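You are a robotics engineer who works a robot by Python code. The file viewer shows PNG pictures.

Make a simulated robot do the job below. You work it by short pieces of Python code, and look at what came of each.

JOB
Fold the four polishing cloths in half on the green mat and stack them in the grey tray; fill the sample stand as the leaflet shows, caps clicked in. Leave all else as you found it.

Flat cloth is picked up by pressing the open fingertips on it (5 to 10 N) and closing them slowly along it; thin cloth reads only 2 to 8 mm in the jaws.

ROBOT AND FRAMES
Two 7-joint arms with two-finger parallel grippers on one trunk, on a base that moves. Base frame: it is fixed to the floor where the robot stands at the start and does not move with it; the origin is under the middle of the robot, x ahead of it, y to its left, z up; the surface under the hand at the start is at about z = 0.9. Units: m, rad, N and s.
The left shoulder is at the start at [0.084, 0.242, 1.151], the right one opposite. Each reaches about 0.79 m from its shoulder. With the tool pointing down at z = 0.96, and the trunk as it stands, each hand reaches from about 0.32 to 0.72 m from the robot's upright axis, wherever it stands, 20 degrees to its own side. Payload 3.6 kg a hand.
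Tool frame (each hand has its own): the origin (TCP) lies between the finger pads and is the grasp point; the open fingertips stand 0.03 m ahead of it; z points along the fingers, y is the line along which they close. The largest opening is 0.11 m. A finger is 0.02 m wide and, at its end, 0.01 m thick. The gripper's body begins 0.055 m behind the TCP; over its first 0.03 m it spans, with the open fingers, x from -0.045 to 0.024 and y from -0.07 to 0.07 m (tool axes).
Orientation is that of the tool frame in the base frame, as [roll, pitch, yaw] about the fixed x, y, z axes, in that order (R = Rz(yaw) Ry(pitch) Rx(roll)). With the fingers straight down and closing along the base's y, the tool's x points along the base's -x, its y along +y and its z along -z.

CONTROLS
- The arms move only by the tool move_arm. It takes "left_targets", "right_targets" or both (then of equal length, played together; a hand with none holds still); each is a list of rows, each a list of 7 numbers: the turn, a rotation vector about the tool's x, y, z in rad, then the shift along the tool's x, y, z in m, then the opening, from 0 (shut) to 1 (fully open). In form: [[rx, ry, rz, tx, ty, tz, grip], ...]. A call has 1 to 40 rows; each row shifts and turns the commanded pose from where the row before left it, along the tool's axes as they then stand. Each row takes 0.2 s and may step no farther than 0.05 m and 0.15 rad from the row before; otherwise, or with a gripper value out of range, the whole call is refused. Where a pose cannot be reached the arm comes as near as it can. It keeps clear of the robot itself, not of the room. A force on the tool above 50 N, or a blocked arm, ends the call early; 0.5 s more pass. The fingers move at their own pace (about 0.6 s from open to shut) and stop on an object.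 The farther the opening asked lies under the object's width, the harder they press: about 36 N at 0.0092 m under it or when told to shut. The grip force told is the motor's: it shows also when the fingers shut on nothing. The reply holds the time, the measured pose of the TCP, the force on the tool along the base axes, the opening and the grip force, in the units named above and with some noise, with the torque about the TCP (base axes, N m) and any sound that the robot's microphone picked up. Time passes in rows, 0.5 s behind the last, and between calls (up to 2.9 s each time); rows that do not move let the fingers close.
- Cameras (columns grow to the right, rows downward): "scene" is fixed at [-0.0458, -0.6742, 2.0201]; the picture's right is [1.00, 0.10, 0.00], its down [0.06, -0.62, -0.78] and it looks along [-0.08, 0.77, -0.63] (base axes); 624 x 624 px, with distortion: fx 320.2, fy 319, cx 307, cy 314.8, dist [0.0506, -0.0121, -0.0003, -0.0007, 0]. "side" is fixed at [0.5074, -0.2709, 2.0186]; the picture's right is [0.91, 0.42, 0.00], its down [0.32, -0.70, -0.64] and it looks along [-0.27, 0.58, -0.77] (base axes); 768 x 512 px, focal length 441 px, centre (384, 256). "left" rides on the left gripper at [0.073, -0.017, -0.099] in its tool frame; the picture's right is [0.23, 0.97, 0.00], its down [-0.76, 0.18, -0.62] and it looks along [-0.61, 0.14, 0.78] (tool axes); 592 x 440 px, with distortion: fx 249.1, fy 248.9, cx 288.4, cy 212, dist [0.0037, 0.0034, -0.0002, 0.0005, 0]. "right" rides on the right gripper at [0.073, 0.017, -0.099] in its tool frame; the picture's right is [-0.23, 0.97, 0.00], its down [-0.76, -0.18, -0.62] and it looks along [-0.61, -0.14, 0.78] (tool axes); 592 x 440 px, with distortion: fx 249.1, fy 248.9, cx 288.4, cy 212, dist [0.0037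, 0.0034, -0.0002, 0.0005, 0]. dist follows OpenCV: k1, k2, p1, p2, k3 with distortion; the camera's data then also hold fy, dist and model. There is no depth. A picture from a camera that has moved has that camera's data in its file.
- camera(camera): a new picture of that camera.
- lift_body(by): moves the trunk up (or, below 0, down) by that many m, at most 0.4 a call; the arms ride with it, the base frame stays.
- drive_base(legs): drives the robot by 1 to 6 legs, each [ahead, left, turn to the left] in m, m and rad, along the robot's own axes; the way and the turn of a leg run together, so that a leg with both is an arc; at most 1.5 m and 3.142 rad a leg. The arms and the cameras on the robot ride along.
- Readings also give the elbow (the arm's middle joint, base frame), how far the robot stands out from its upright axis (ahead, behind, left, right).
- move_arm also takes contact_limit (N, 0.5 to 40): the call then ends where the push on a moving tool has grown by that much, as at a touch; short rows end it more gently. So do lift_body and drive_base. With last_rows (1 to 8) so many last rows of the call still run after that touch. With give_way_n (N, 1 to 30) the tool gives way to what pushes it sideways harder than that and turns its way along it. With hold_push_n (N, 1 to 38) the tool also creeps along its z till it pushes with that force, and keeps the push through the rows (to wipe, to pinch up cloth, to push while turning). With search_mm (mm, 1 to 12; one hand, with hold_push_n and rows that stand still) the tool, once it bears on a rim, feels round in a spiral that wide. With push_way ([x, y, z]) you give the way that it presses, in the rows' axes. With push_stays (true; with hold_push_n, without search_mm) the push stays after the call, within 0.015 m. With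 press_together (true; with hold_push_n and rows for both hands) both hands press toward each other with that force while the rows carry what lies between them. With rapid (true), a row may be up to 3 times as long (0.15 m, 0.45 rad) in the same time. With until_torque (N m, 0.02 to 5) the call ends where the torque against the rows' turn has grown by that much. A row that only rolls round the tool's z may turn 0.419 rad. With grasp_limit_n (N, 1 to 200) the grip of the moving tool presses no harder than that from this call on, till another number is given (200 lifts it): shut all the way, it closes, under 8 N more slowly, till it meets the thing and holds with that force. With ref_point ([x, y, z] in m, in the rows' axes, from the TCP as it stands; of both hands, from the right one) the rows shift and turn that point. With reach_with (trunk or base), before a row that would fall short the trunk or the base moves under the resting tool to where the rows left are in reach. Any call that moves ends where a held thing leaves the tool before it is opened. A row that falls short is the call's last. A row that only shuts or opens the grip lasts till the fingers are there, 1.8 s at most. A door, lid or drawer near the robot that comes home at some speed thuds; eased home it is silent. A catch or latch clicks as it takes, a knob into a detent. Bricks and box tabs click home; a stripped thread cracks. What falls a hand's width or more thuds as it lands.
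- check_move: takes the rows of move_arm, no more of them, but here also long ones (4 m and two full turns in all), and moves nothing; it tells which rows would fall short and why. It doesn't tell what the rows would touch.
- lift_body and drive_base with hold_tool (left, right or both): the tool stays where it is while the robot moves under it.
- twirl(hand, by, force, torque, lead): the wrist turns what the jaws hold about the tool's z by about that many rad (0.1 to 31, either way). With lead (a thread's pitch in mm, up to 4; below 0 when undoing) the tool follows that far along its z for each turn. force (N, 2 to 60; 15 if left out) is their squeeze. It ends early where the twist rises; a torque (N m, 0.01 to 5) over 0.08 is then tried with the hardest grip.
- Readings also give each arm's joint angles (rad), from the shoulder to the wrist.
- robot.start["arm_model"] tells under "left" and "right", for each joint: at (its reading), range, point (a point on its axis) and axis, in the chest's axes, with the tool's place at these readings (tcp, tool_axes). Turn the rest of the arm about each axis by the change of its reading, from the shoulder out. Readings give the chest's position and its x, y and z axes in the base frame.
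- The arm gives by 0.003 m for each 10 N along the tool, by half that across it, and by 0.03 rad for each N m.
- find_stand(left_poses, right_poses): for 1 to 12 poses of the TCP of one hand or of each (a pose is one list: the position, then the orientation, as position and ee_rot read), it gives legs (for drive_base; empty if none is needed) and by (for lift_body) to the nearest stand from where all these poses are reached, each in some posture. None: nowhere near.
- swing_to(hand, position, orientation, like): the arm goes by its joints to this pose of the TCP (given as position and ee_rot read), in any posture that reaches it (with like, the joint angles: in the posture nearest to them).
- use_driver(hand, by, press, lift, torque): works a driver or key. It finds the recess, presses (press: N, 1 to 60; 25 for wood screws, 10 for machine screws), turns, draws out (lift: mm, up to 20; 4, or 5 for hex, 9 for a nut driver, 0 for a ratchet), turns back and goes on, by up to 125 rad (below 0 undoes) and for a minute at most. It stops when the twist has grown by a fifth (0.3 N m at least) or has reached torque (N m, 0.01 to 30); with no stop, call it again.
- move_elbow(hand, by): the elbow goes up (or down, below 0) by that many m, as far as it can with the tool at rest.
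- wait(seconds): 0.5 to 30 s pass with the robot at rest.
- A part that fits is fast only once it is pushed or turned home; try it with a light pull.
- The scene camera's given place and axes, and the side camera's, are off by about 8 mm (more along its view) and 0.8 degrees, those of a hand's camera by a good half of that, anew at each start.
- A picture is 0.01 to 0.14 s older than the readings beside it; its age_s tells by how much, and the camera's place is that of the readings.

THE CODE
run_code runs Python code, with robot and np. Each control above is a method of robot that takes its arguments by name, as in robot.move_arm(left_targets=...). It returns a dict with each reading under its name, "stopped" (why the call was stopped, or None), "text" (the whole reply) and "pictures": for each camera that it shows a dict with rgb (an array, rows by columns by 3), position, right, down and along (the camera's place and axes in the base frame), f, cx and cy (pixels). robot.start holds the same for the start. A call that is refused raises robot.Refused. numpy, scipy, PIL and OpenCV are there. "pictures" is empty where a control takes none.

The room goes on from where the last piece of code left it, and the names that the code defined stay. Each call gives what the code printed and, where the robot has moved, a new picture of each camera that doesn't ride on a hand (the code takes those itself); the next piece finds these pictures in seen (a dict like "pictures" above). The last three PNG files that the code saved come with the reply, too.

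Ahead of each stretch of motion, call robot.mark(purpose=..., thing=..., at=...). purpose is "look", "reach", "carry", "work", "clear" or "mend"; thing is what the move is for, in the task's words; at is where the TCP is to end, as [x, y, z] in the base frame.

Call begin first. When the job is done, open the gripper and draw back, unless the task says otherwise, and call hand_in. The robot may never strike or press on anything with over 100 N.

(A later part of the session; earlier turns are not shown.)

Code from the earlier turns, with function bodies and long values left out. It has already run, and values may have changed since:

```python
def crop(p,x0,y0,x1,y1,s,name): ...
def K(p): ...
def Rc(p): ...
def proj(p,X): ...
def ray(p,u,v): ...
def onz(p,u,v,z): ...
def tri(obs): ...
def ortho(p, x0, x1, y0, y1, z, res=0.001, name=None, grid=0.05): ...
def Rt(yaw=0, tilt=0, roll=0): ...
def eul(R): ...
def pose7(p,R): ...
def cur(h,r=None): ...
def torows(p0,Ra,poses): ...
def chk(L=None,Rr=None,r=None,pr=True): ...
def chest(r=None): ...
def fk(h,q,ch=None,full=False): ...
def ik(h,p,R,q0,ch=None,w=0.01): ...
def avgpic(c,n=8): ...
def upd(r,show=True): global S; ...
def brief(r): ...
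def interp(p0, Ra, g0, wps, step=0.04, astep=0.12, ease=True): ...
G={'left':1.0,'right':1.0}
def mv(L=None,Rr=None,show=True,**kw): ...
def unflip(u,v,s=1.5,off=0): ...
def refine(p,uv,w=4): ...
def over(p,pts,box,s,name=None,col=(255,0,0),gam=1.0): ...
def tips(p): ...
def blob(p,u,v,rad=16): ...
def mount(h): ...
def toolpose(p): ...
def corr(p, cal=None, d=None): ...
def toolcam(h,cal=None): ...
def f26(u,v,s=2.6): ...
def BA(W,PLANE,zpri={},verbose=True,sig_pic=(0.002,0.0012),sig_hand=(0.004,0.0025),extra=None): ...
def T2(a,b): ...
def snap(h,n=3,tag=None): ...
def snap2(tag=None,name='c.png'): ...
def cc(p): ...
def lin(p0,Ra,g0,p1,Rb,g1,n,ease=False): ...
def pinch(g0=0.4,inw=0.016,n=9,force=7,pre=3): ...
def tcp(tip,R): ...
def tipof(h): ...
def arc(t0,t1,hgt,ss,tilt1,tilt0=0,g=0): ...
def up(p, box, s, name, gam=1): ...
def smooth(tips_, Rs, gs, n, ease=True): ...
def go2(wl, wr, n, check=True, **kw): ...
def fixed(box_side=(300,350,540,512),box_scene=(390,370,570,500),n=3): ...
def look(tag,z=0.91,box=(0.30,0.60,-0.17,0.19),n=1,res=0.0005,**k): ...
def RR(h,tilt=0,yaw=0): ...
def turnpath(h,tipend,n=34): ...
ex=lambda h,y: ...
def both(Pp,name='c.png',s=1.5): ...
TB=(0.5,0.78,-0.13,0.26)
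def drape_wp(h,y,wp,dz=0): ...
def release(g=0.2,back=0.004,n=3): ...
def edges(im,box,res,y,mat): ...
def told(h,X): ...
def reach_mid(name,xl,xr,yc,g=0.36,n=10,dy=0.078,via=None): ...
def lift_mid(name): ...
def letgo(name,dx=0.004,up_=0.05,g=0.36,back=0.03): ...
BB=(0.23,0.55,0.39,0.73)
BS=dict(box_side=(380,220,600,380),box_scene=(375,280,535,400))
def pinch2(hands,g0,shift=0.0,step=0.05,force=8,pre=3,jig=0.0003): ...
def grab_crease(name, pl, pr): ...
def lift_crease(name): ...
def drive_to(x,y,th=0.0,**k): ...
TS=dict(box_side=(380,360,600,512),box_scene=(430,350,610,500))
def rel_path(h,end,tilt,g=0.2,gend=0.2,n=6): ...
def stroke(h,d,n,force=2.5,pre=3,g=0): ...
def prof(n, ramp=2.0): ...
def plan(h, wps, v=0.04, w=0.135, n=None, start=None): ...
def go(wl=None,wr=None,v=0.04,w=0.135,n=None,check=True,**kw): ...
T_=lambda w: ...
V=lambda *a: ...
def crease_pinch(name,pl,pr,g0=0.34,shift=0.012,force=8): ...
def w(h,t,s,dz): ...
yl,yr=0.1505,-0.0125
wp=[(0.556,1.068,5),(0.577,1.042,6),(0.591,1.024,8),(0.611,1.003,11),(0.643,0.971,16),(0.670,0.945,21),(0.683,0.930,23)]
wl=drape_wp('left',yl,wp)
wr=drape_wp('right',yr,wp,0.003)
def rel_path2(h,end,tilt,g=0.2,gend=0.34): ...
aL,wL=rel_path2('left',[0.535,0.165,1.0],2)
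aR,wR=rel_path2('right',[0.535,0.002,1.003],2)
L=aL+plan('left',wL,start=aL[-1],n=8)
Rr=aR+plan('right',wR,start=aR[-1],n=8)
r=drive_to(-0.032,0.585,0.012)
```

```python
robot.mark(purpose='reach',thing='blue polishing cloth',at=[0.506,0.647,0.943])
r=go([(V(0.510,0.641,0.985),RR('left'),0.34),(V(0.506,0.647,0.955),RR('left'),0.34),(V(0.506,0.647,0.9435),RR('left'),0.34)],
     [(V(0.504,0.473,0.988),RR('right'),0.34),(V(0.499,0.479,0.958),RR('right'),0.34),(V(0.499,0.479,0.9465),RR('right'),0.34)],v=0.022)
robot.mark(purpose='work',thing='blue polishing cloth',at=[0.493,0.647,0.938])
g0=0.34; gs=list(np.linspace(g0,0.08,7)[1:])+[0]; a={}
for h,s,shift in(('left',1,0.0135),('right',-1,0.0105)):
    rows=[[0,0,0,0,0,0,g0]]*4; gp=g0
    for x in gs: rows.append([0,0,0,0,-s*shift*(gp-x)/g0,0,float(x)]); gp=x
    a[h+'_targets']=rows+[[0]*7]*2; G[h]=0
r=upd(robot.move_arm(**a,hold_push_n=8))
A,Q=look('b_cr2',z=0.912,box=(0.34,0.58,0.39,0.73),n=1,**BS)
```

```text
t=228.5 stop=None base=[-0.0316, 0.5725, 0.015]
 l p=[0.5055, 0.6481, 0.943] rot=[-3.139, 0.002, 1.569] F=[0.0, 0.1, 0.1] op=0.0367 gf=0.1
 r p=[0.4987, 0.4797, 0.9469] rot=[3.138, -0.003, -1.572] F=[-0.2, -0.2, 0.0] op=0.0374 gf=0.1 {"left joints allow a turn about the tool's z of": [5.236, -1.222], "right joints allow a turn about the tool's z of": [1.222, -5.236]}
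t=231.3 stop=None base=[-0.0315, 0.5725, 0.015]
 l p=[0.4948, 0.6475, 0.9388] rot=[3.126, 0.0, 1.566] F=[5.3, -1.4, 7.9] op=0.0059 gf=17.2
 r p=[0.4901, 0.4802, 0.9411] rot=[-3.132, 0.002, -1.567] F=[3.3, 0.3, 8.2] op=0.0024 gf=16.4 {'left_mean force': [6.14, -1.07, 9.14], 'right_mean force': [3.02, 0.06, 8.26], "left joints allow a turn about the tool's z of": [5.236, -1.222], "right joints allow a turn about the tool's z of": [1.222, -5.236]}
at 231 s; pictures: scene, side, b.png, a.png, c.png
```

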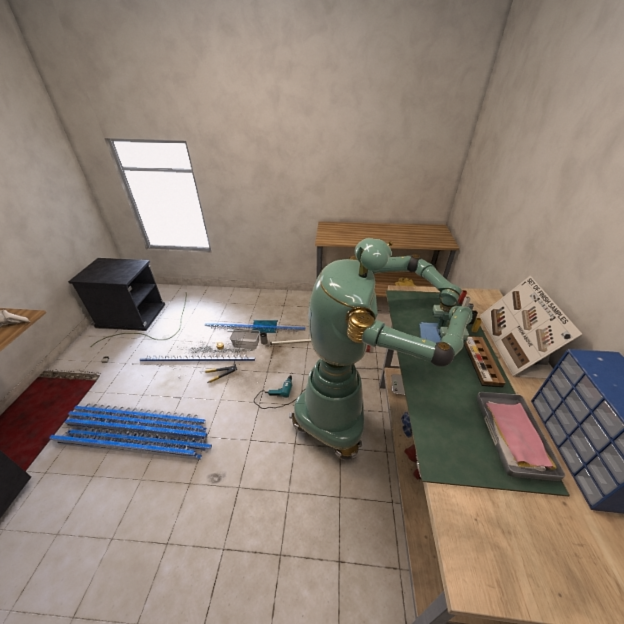

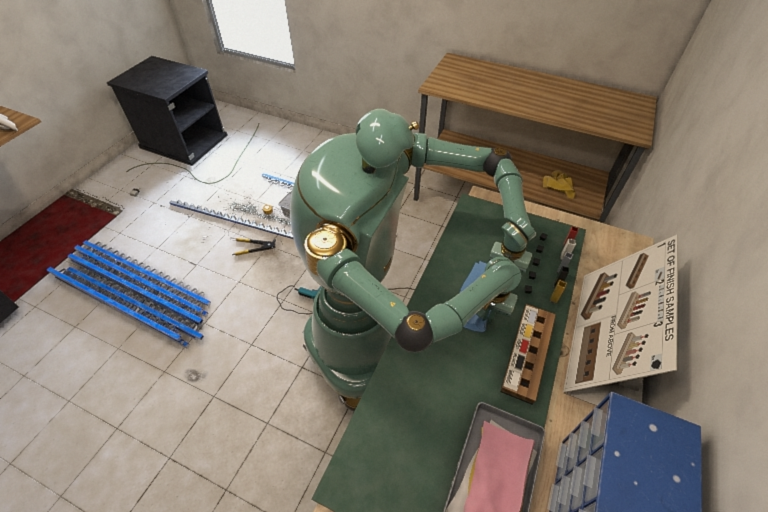

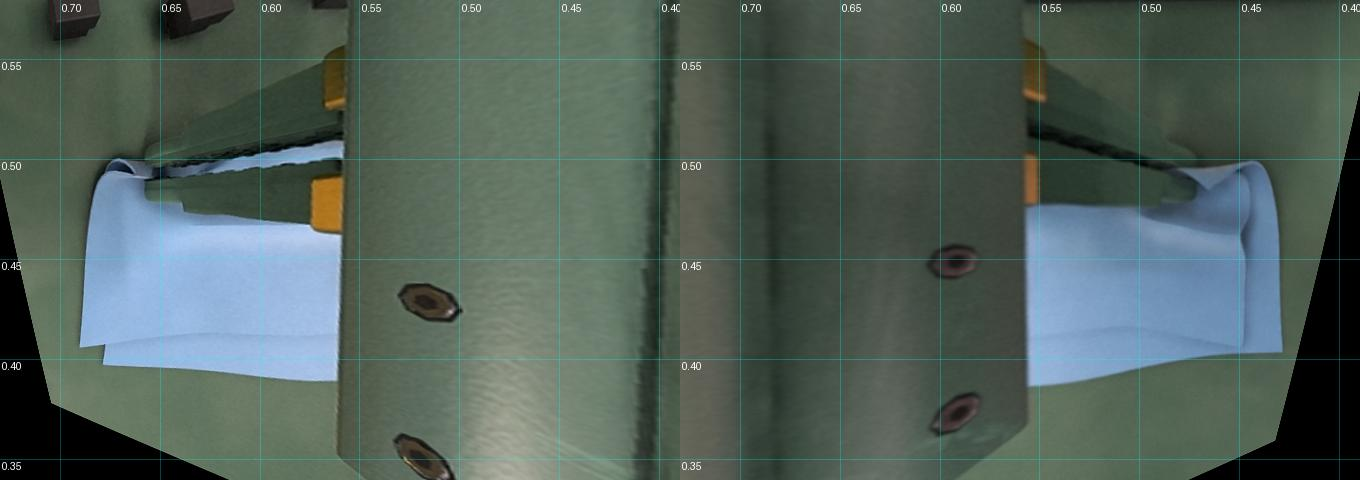

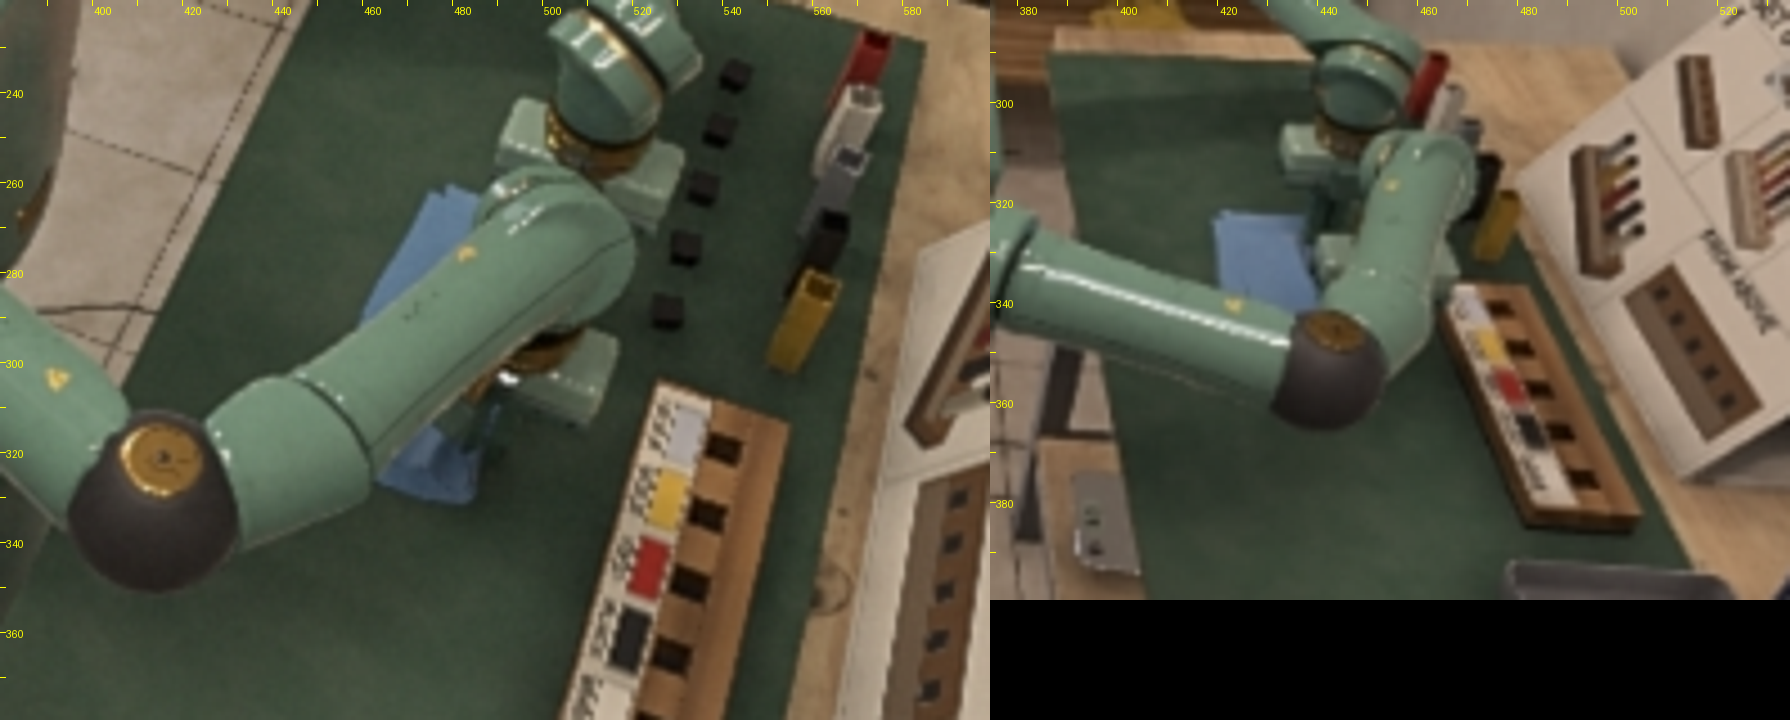

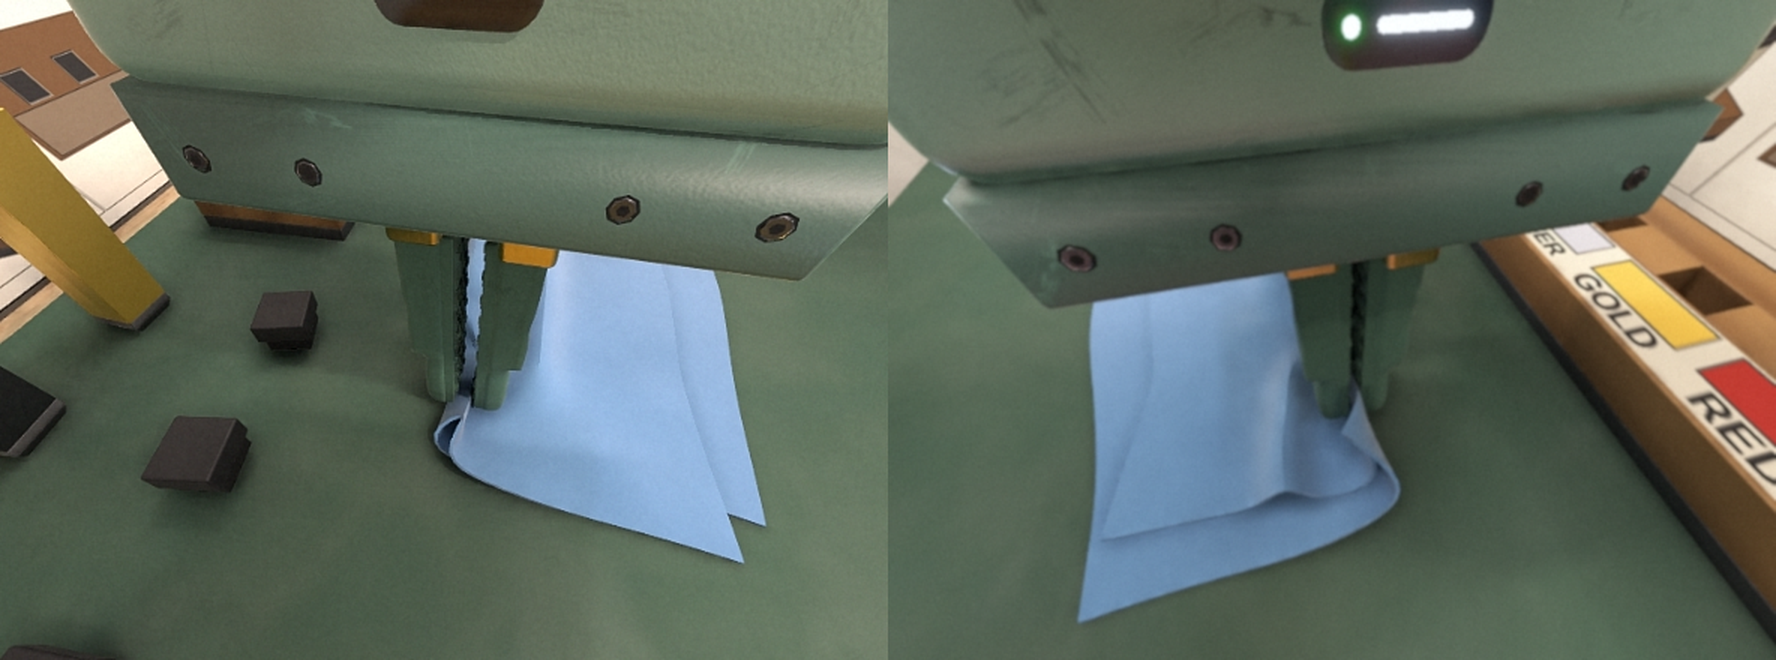

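```python
tl,tr=tipof('left'),tipof('right')
robot.mark(purpose='carry',thing='blue polishing cloth',at=[0.50,tl[1]-0.02,1.10])
def w(h,t,s,dz): return T_([([t[0]-0.008,t[1]-s*0.0005,0.96+dz],RR(h),0),([0.486,t[1]-s*0.001-0.004,1.03+dz],RR(h,2),0),([0.50,t[1]-s*0.001-0.02,1.072+dz],RR(h,4),0)])
r=go(w('left',tl,1,0),w('right',tr,-1,0.003),v=0.022)
if r: A,Q=look('b_up',z=0.912,box=(0.34,0.7,0.30,0.73),n=2,**BS)
```

```text
t=233.5 stop=None base=[-0.0316, 0.5725, 0.015]
 l p=[0.498, 0.6267, 1.0984] rot=[3.089, 0.0, 1.571] F=[-0.1, -0.1, 0.0] op=0.0024 gf=4.1
 r p=[0.4971, 0.4613, 1.1012] rot=[-3.084, -0.002, -1.572] F=[-0.2, 0.0, -0.3] op=0.0024 gf=16.8 {"left joints allow a turn about the tool's z of": [5.061, -1.396], "right joints allow a turn about the tool's z of": [1.396, -5.061]}
at 235 s; pictures: scene, side, b.png, a.png, c.png
```

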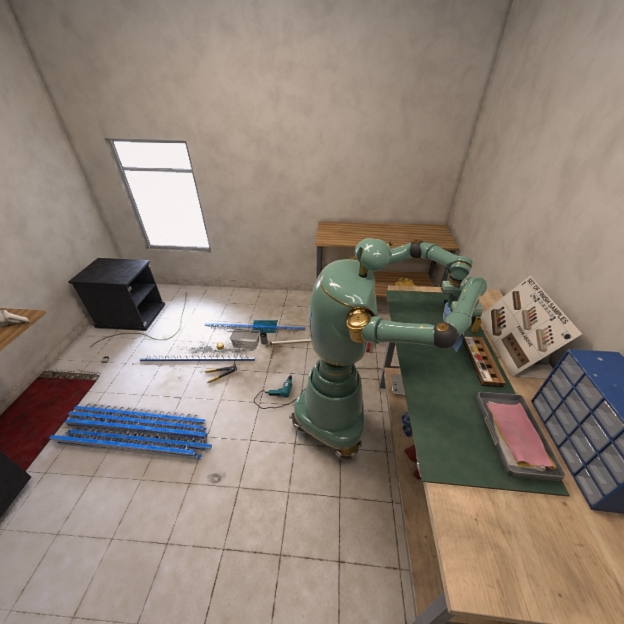

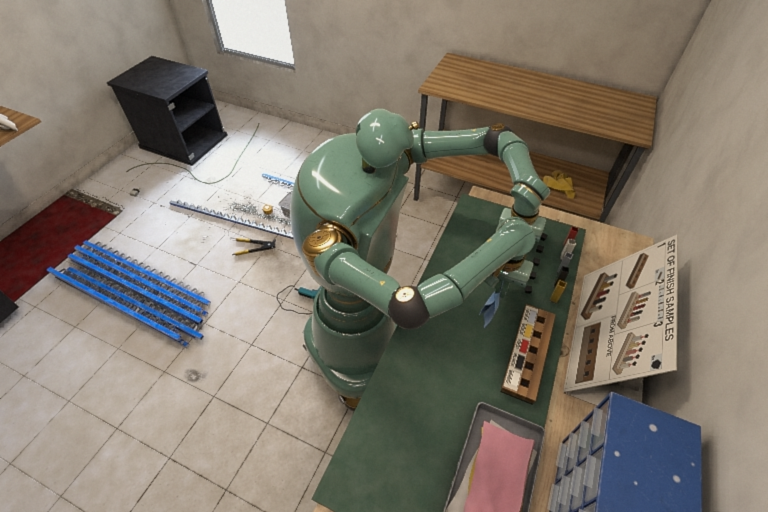

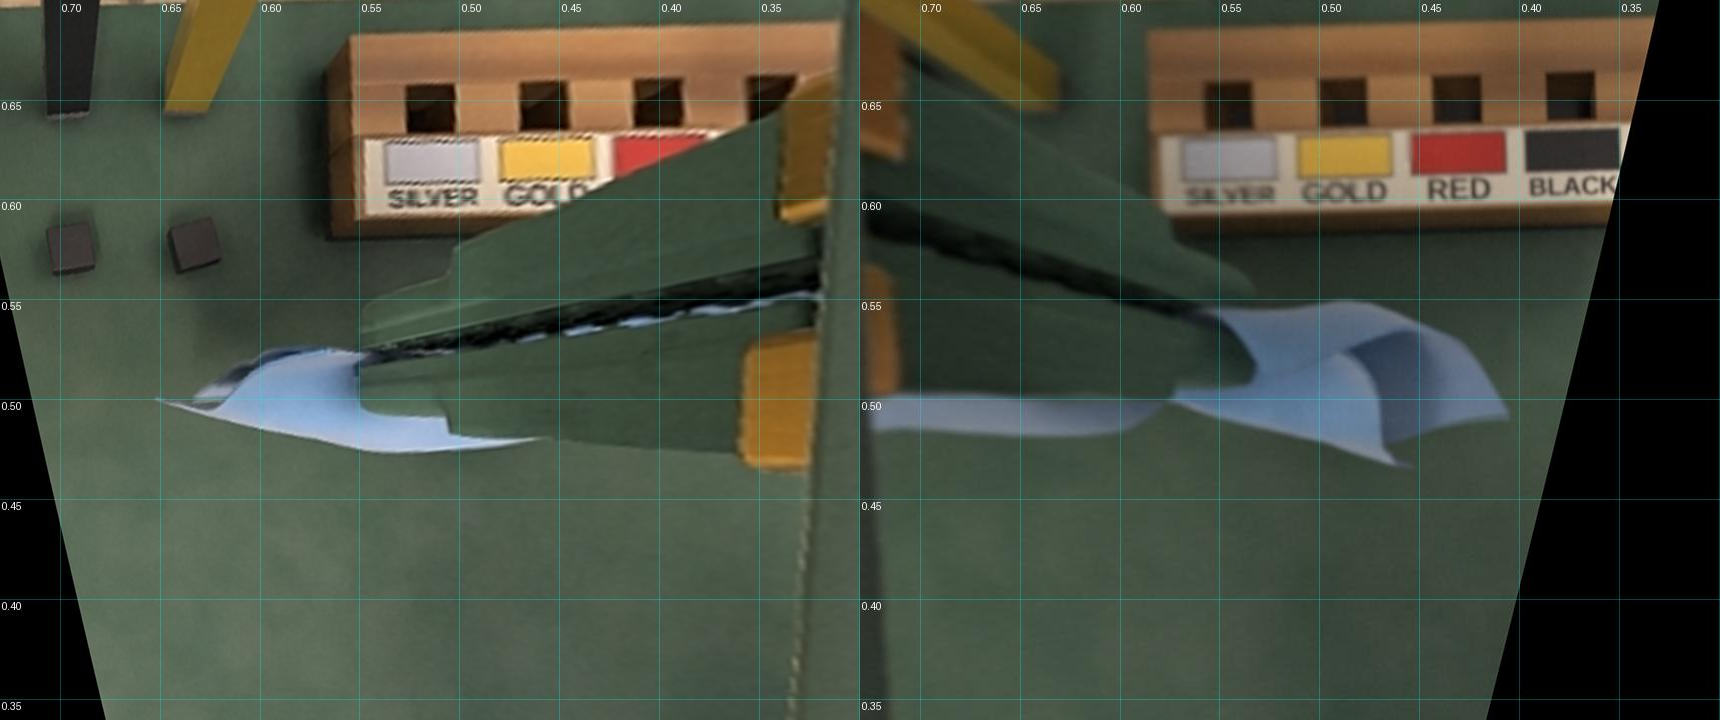

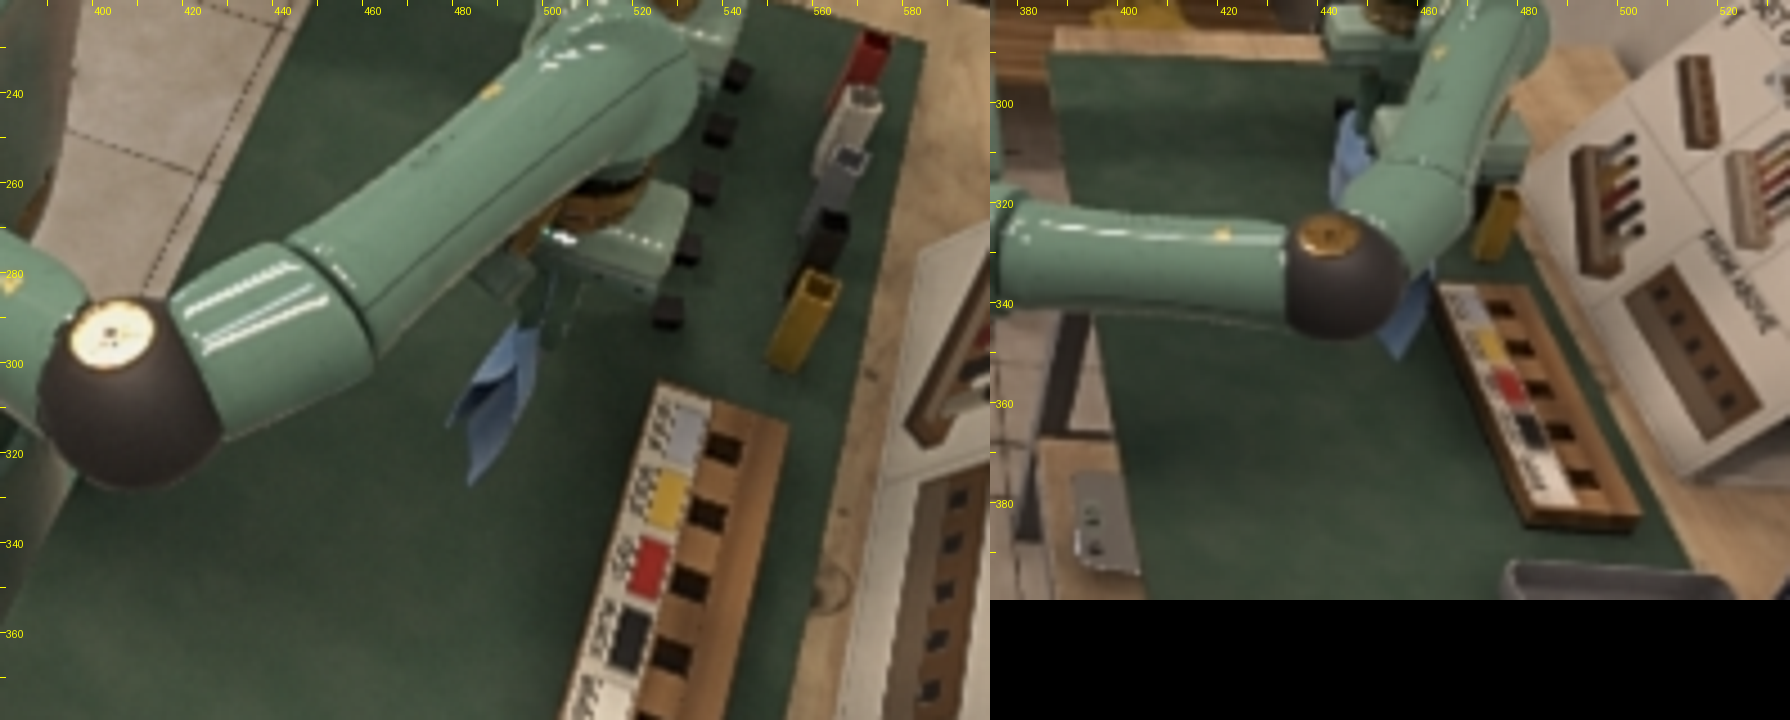

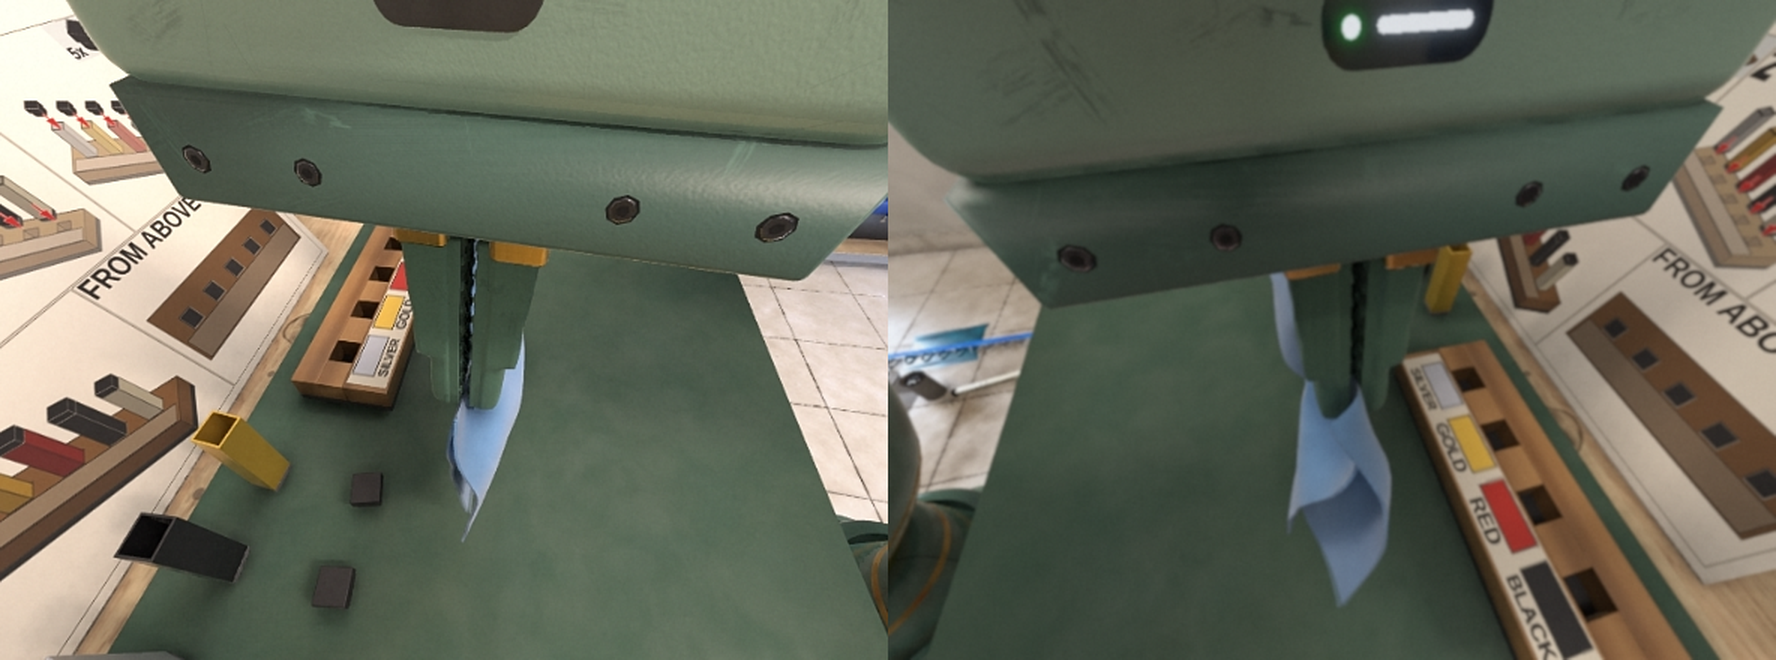

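```python
robot.mark(purpose='carry',thing='blue polishing cloth',at=[0.505,0.16,1.10])
r=drive_to(-0.024,0.088,0.005)
A,Q=look('b_tr0',z=0.926,box=TB,n=2,**TS)
sc=corr(Q['scene']); sd=corr(Q['side'])
```

```text
t=237.7 stop=None base=[-0.0203, 0.1002, -0.001]
 l p=[0.5041, 0.147, 1.0985] rot=[3.089, 0.002, 1.557] F=[0.0, 0.1, 0.3] op=0.0024 gf=4.0
 r p=[0.5017, -0.0184, 1.1013] rot=[-3.084, -0.002, -1.586] F=[-0.4, 0.3, -0.3] op=0.0024 gf=16.4
at 239 s; pictures: scene, side, b.png, a.png, c.png
```

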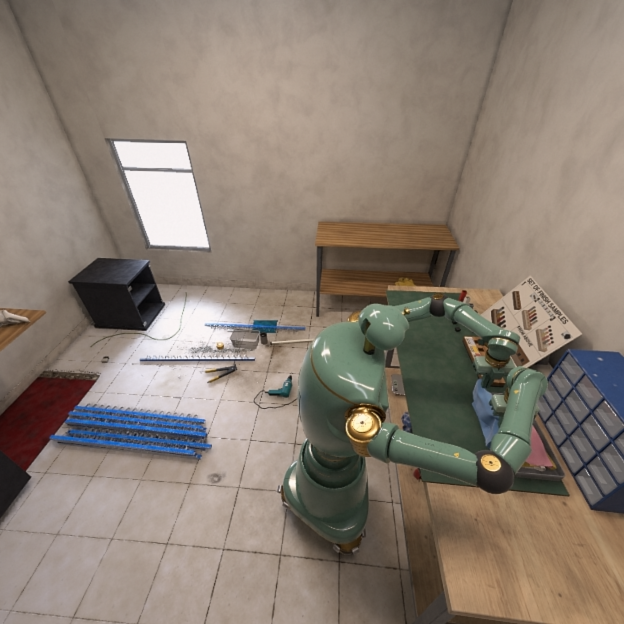

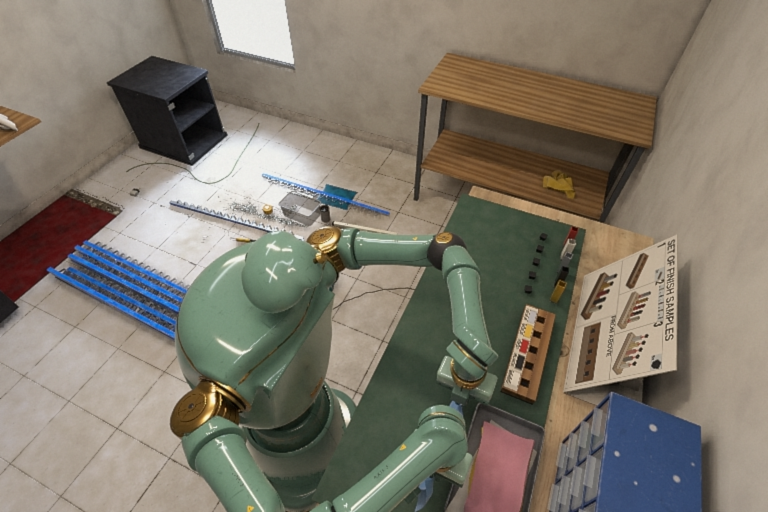

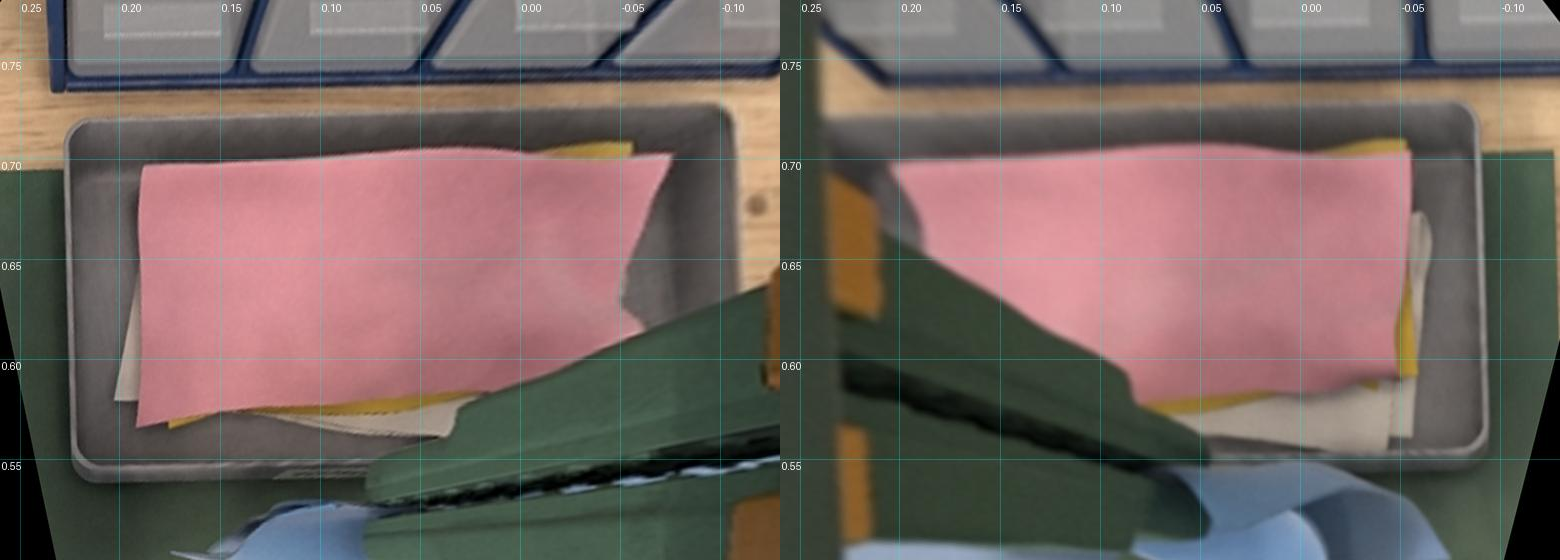

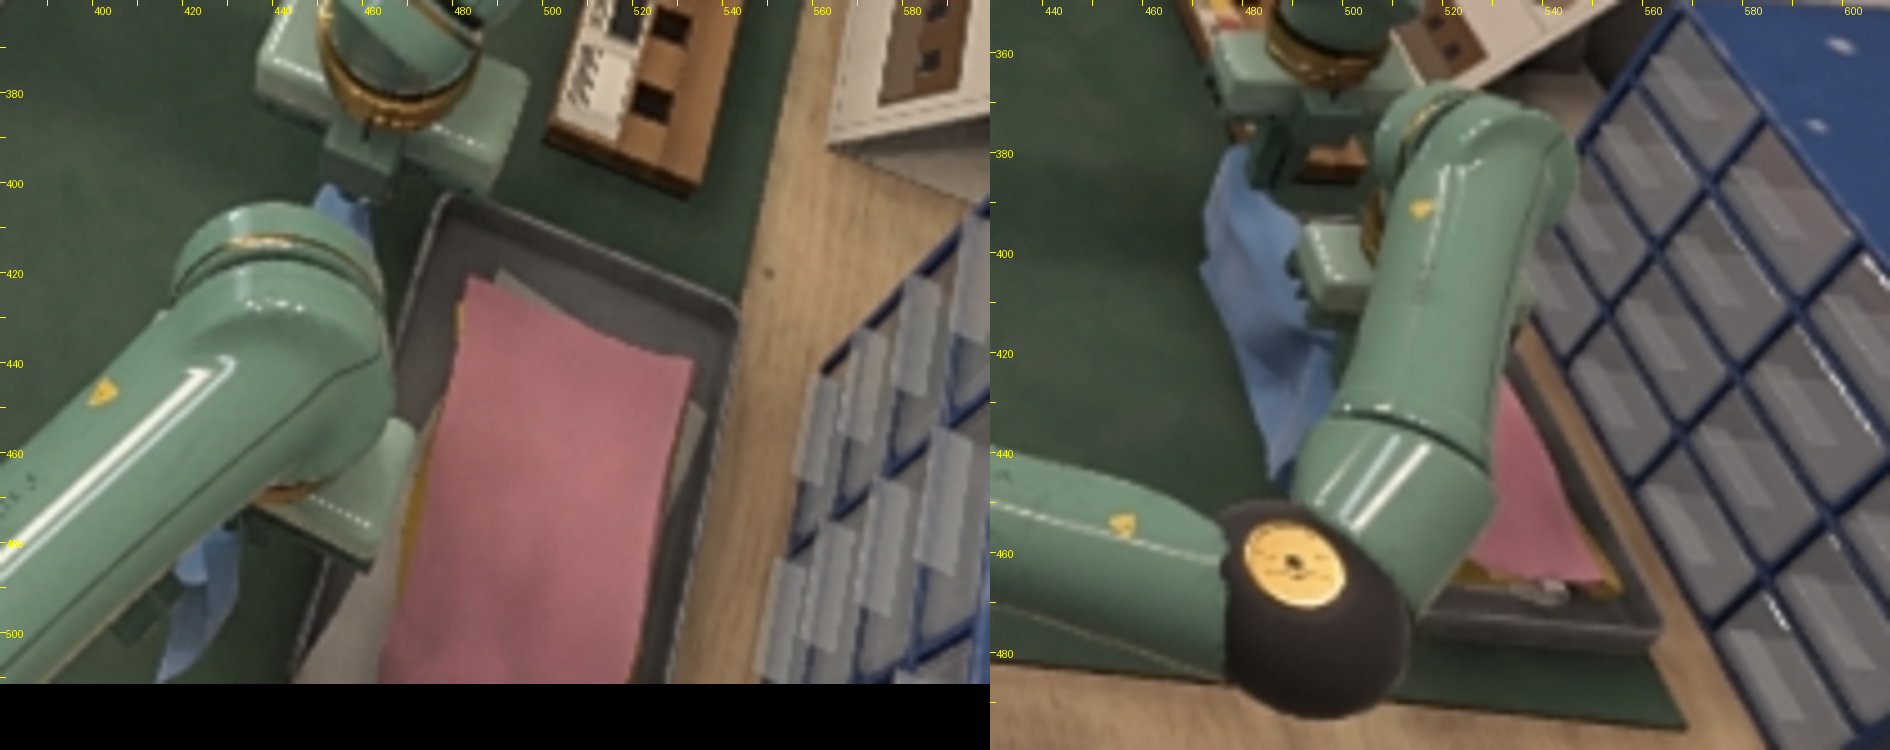

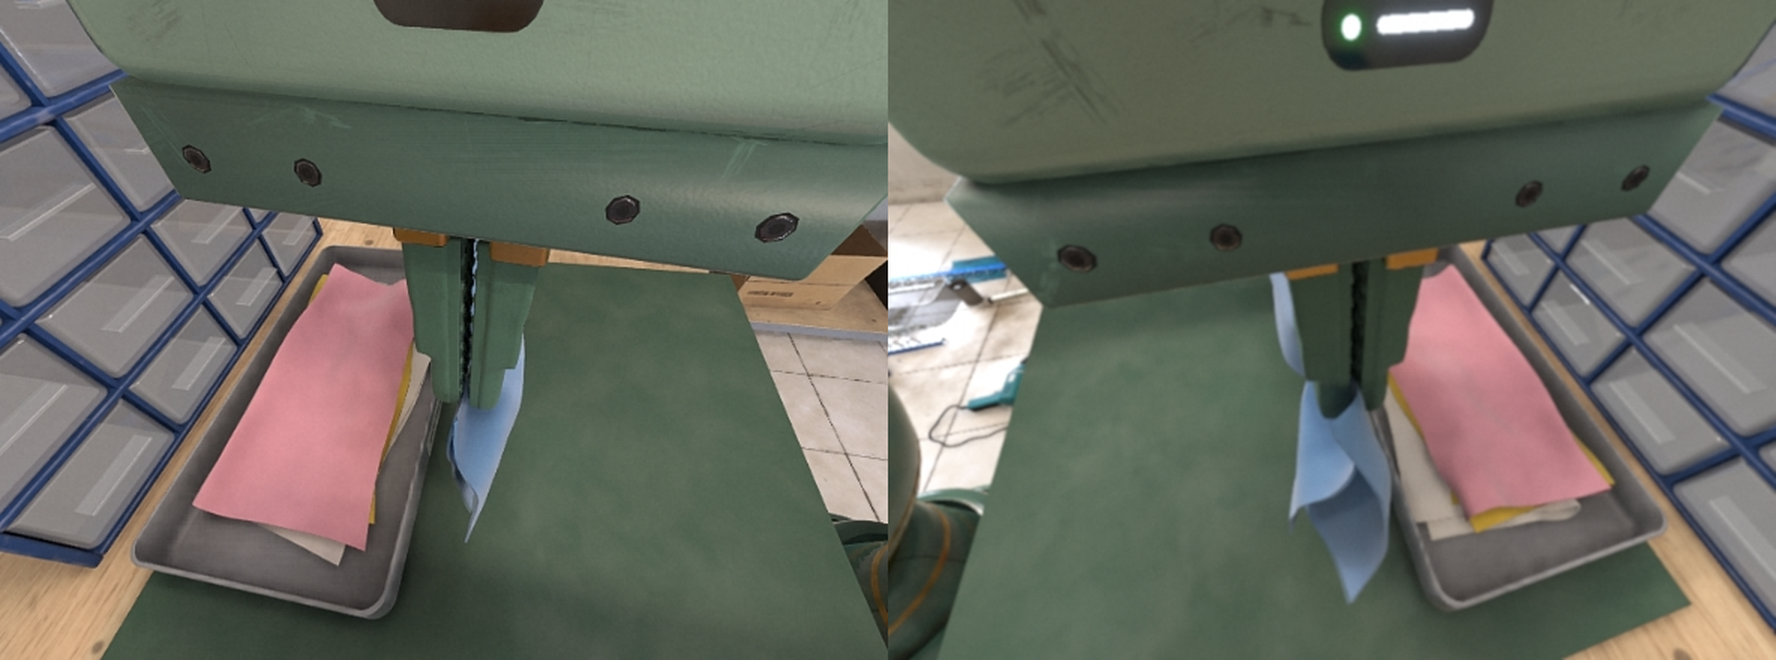

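```python
yl,yr=0.1545,-0.0105
wp=[(0.556,1.070,5),(0.578,1.046,6),(0.592,1.028,8),(0.611,1.008,11),(0.641,0.977,16),(0.667,0.951,21),(0.680,0.936,23)]
wl=drape_wp('left',yl,wp); wr=drape_wp('right',yr,wp,0.004)
wl[0][0][1]-=0.002; wr[0][0][1]-=0.002
robot.mark(purpose='carry',thing='blue polishing cloth',at=[0.668,yl,0.964])
r=go2(wl,wr,20)
if r: A,Q=look('b_tr1',z=0.928,box=TB,n=2,**TS)
```

```text
t=243.2 stop=None base=[-0.0203, 0.1001, -0.001]
 l p=[0.6683, 0.1542, 0.9636] rot=[2.74, -0.003, 1.57] F=[-0.3, 0.5, 0.0] op=0.0024 gf=3.8
 r p=[0.6685, -0.0109, 0.9674] rot=[-2.744, 0.002, -1.569] F=[-0.3, -0.2, 0.1] op=0.0024 gf=16.3 {"left joints allow a turn about the tool's z of": [5.061, -1.222], "right joints allow a turn about the tool's z of": [1.222, -5.061]}
at 243 s; pictures: scene, side, b.png, a.png, c.png
```

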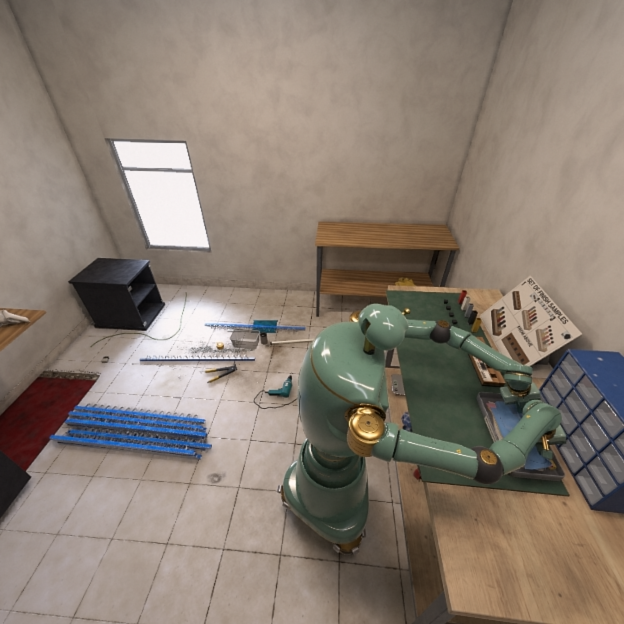

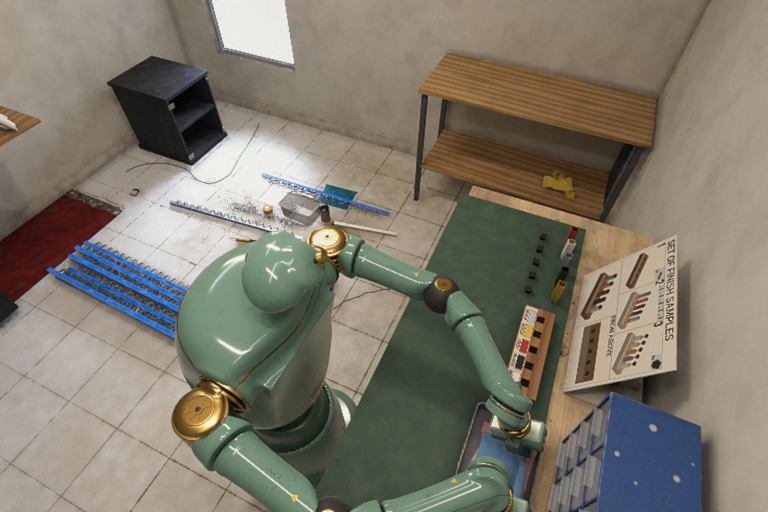

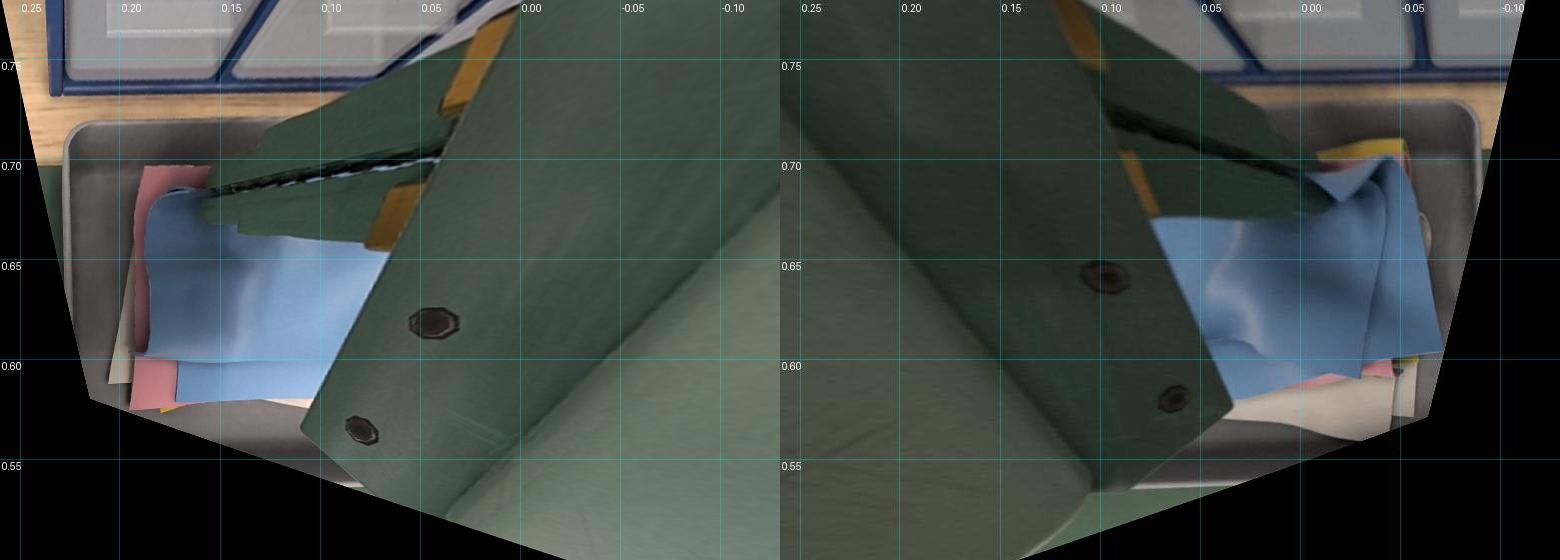

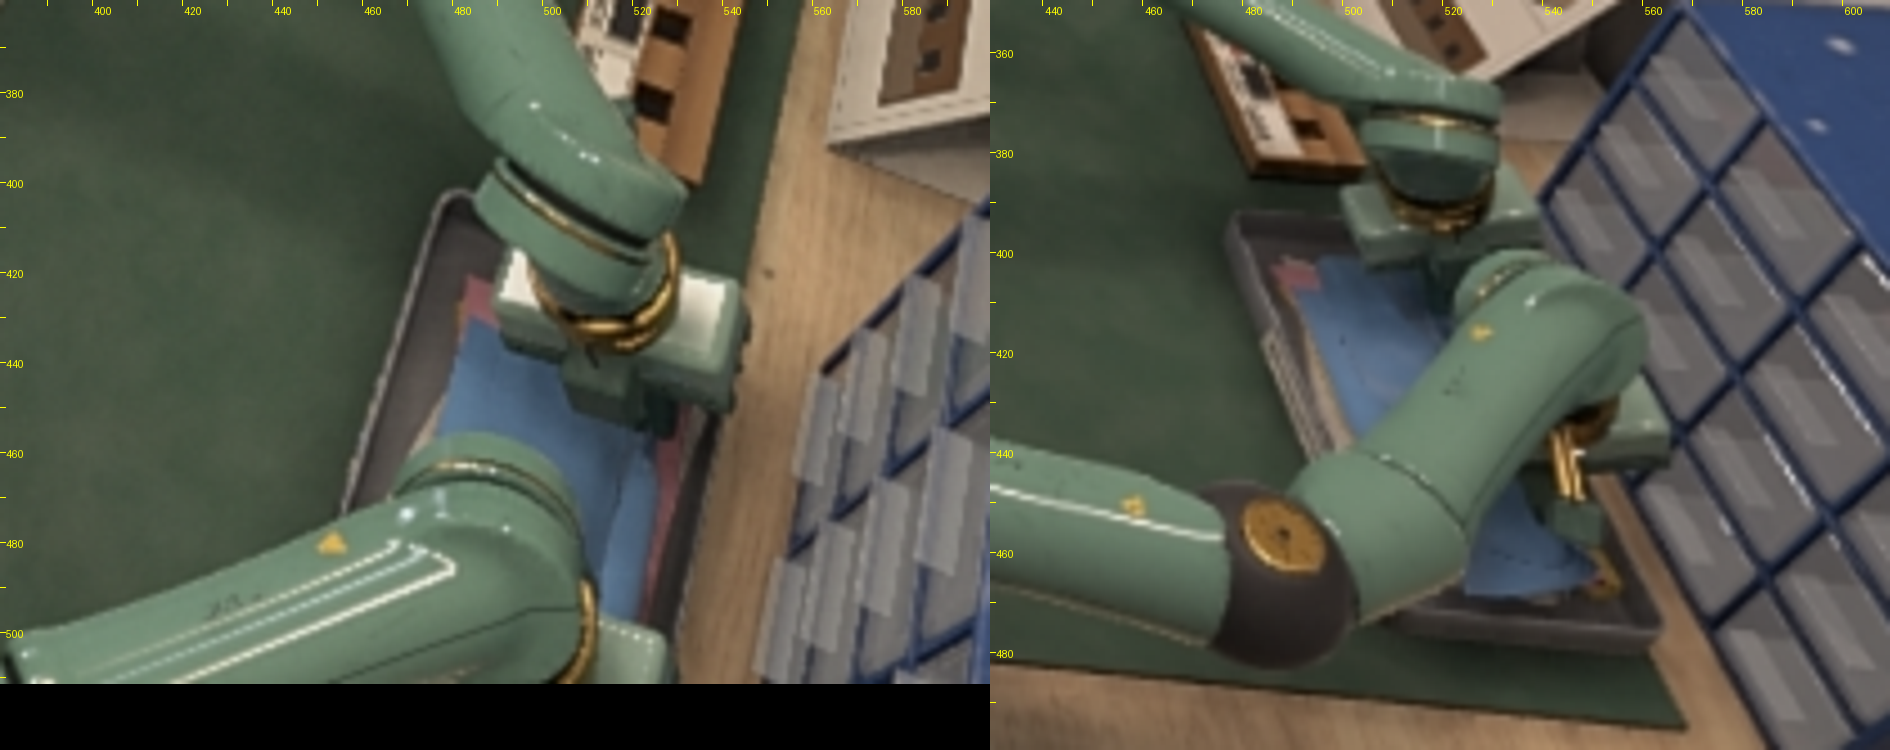

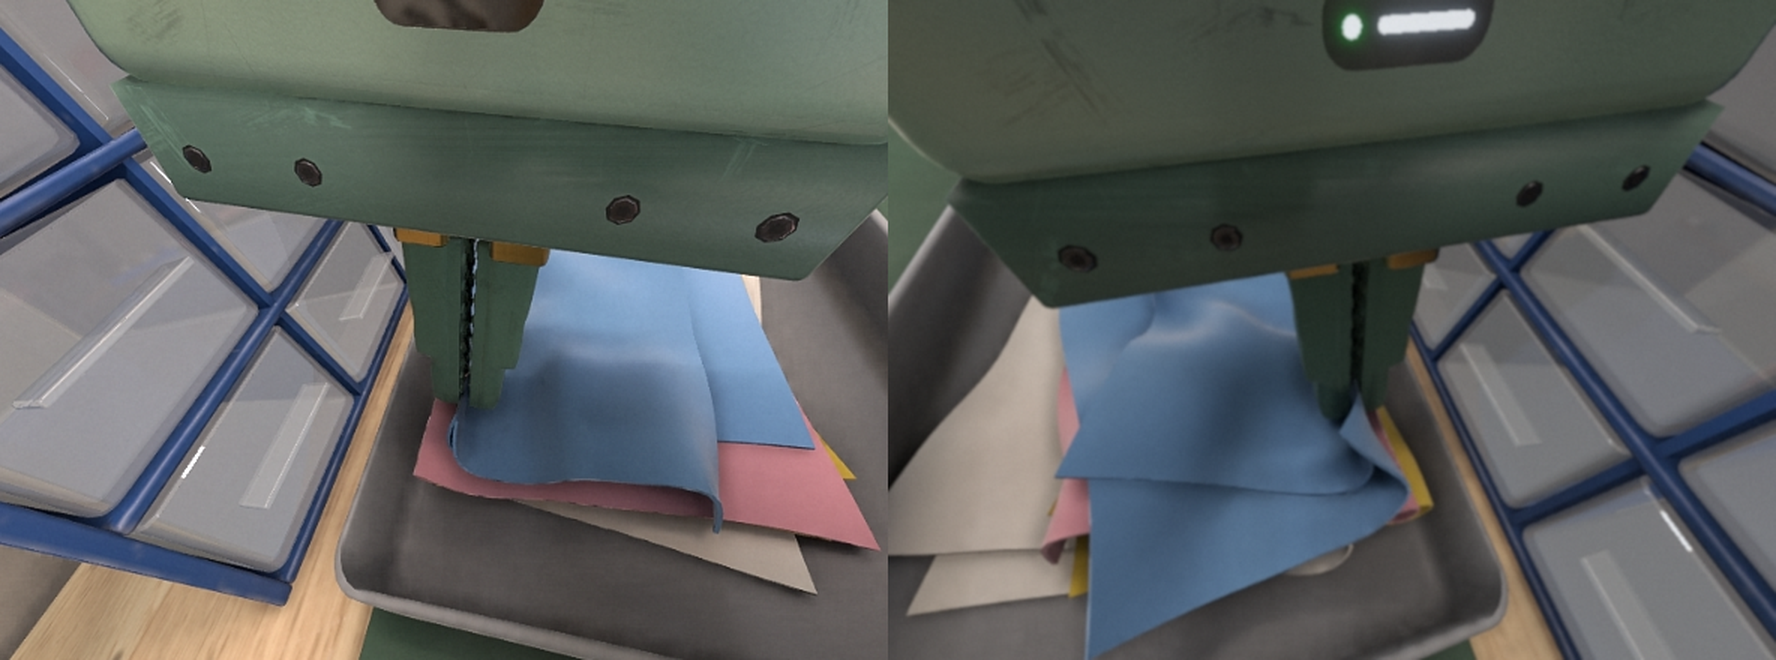

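```python
robot.mark(purpose='clear',thing='blue polishing cloth',at=[0.60,0.16,1.0])
def rel3(h,end,tilt,g=0.2,gend=0.2):
    p,R=cur(h); t=tipof(h)
    a=lin(p,R,0.05,p+[-0.002,0,0.002],R,g,3); t1=t+[-0.002,0,0.002]
    return a,T_([(t1+[-0.012,0,0.03],R,g),([0.635,(t1[1]+end[1])/2,end[2]+0.004],RR(h,(tilt+23)/2),(g+gend)/2),(end,RR(h,tilt),gend)])
aL,wL=rel3('left',[0.595,0.16,0.972],2,gend=0.1); aR,wR=rel3('right',[0.605,-0.01,0.975],2,gend=0.1)
L=aL+plan('left',wL,start=aL[-1],n=7); Rr=aR+plan('right',wR,start=aR[-1],n=7)
print(chk(L,Rr,pr=False)['text'][:200])
r=mv(L,Rr)
A,Q=look('b_tr2',z=0.93,box=TB,n=2,**TS)
```

```text
every row is in reach
t=245.9 stop=None base=[-0.0203, 0.1001, -0.001]
 l p=[0.5938, 0.1599, 1.0017] rot=[3.108, 0.004, 1.572] F=[-0.2, 0.0, 0.0] op=0.0115 gf=0.1
 r p=[0.6036, -0.0102, 1.0051] rot=[-3.103, 0.002, -1.569] F=[-0.3, 0.0, -0.3] op=0.0112 gf=0.0 {"left joints allow a turn about the tool's z of": [4.712, -1.396], "right joints allow a turn about the tool's z of": [1.396, -4.712]}
at 246 s; pictures: scene, side, b.png, a.png, c.png
```

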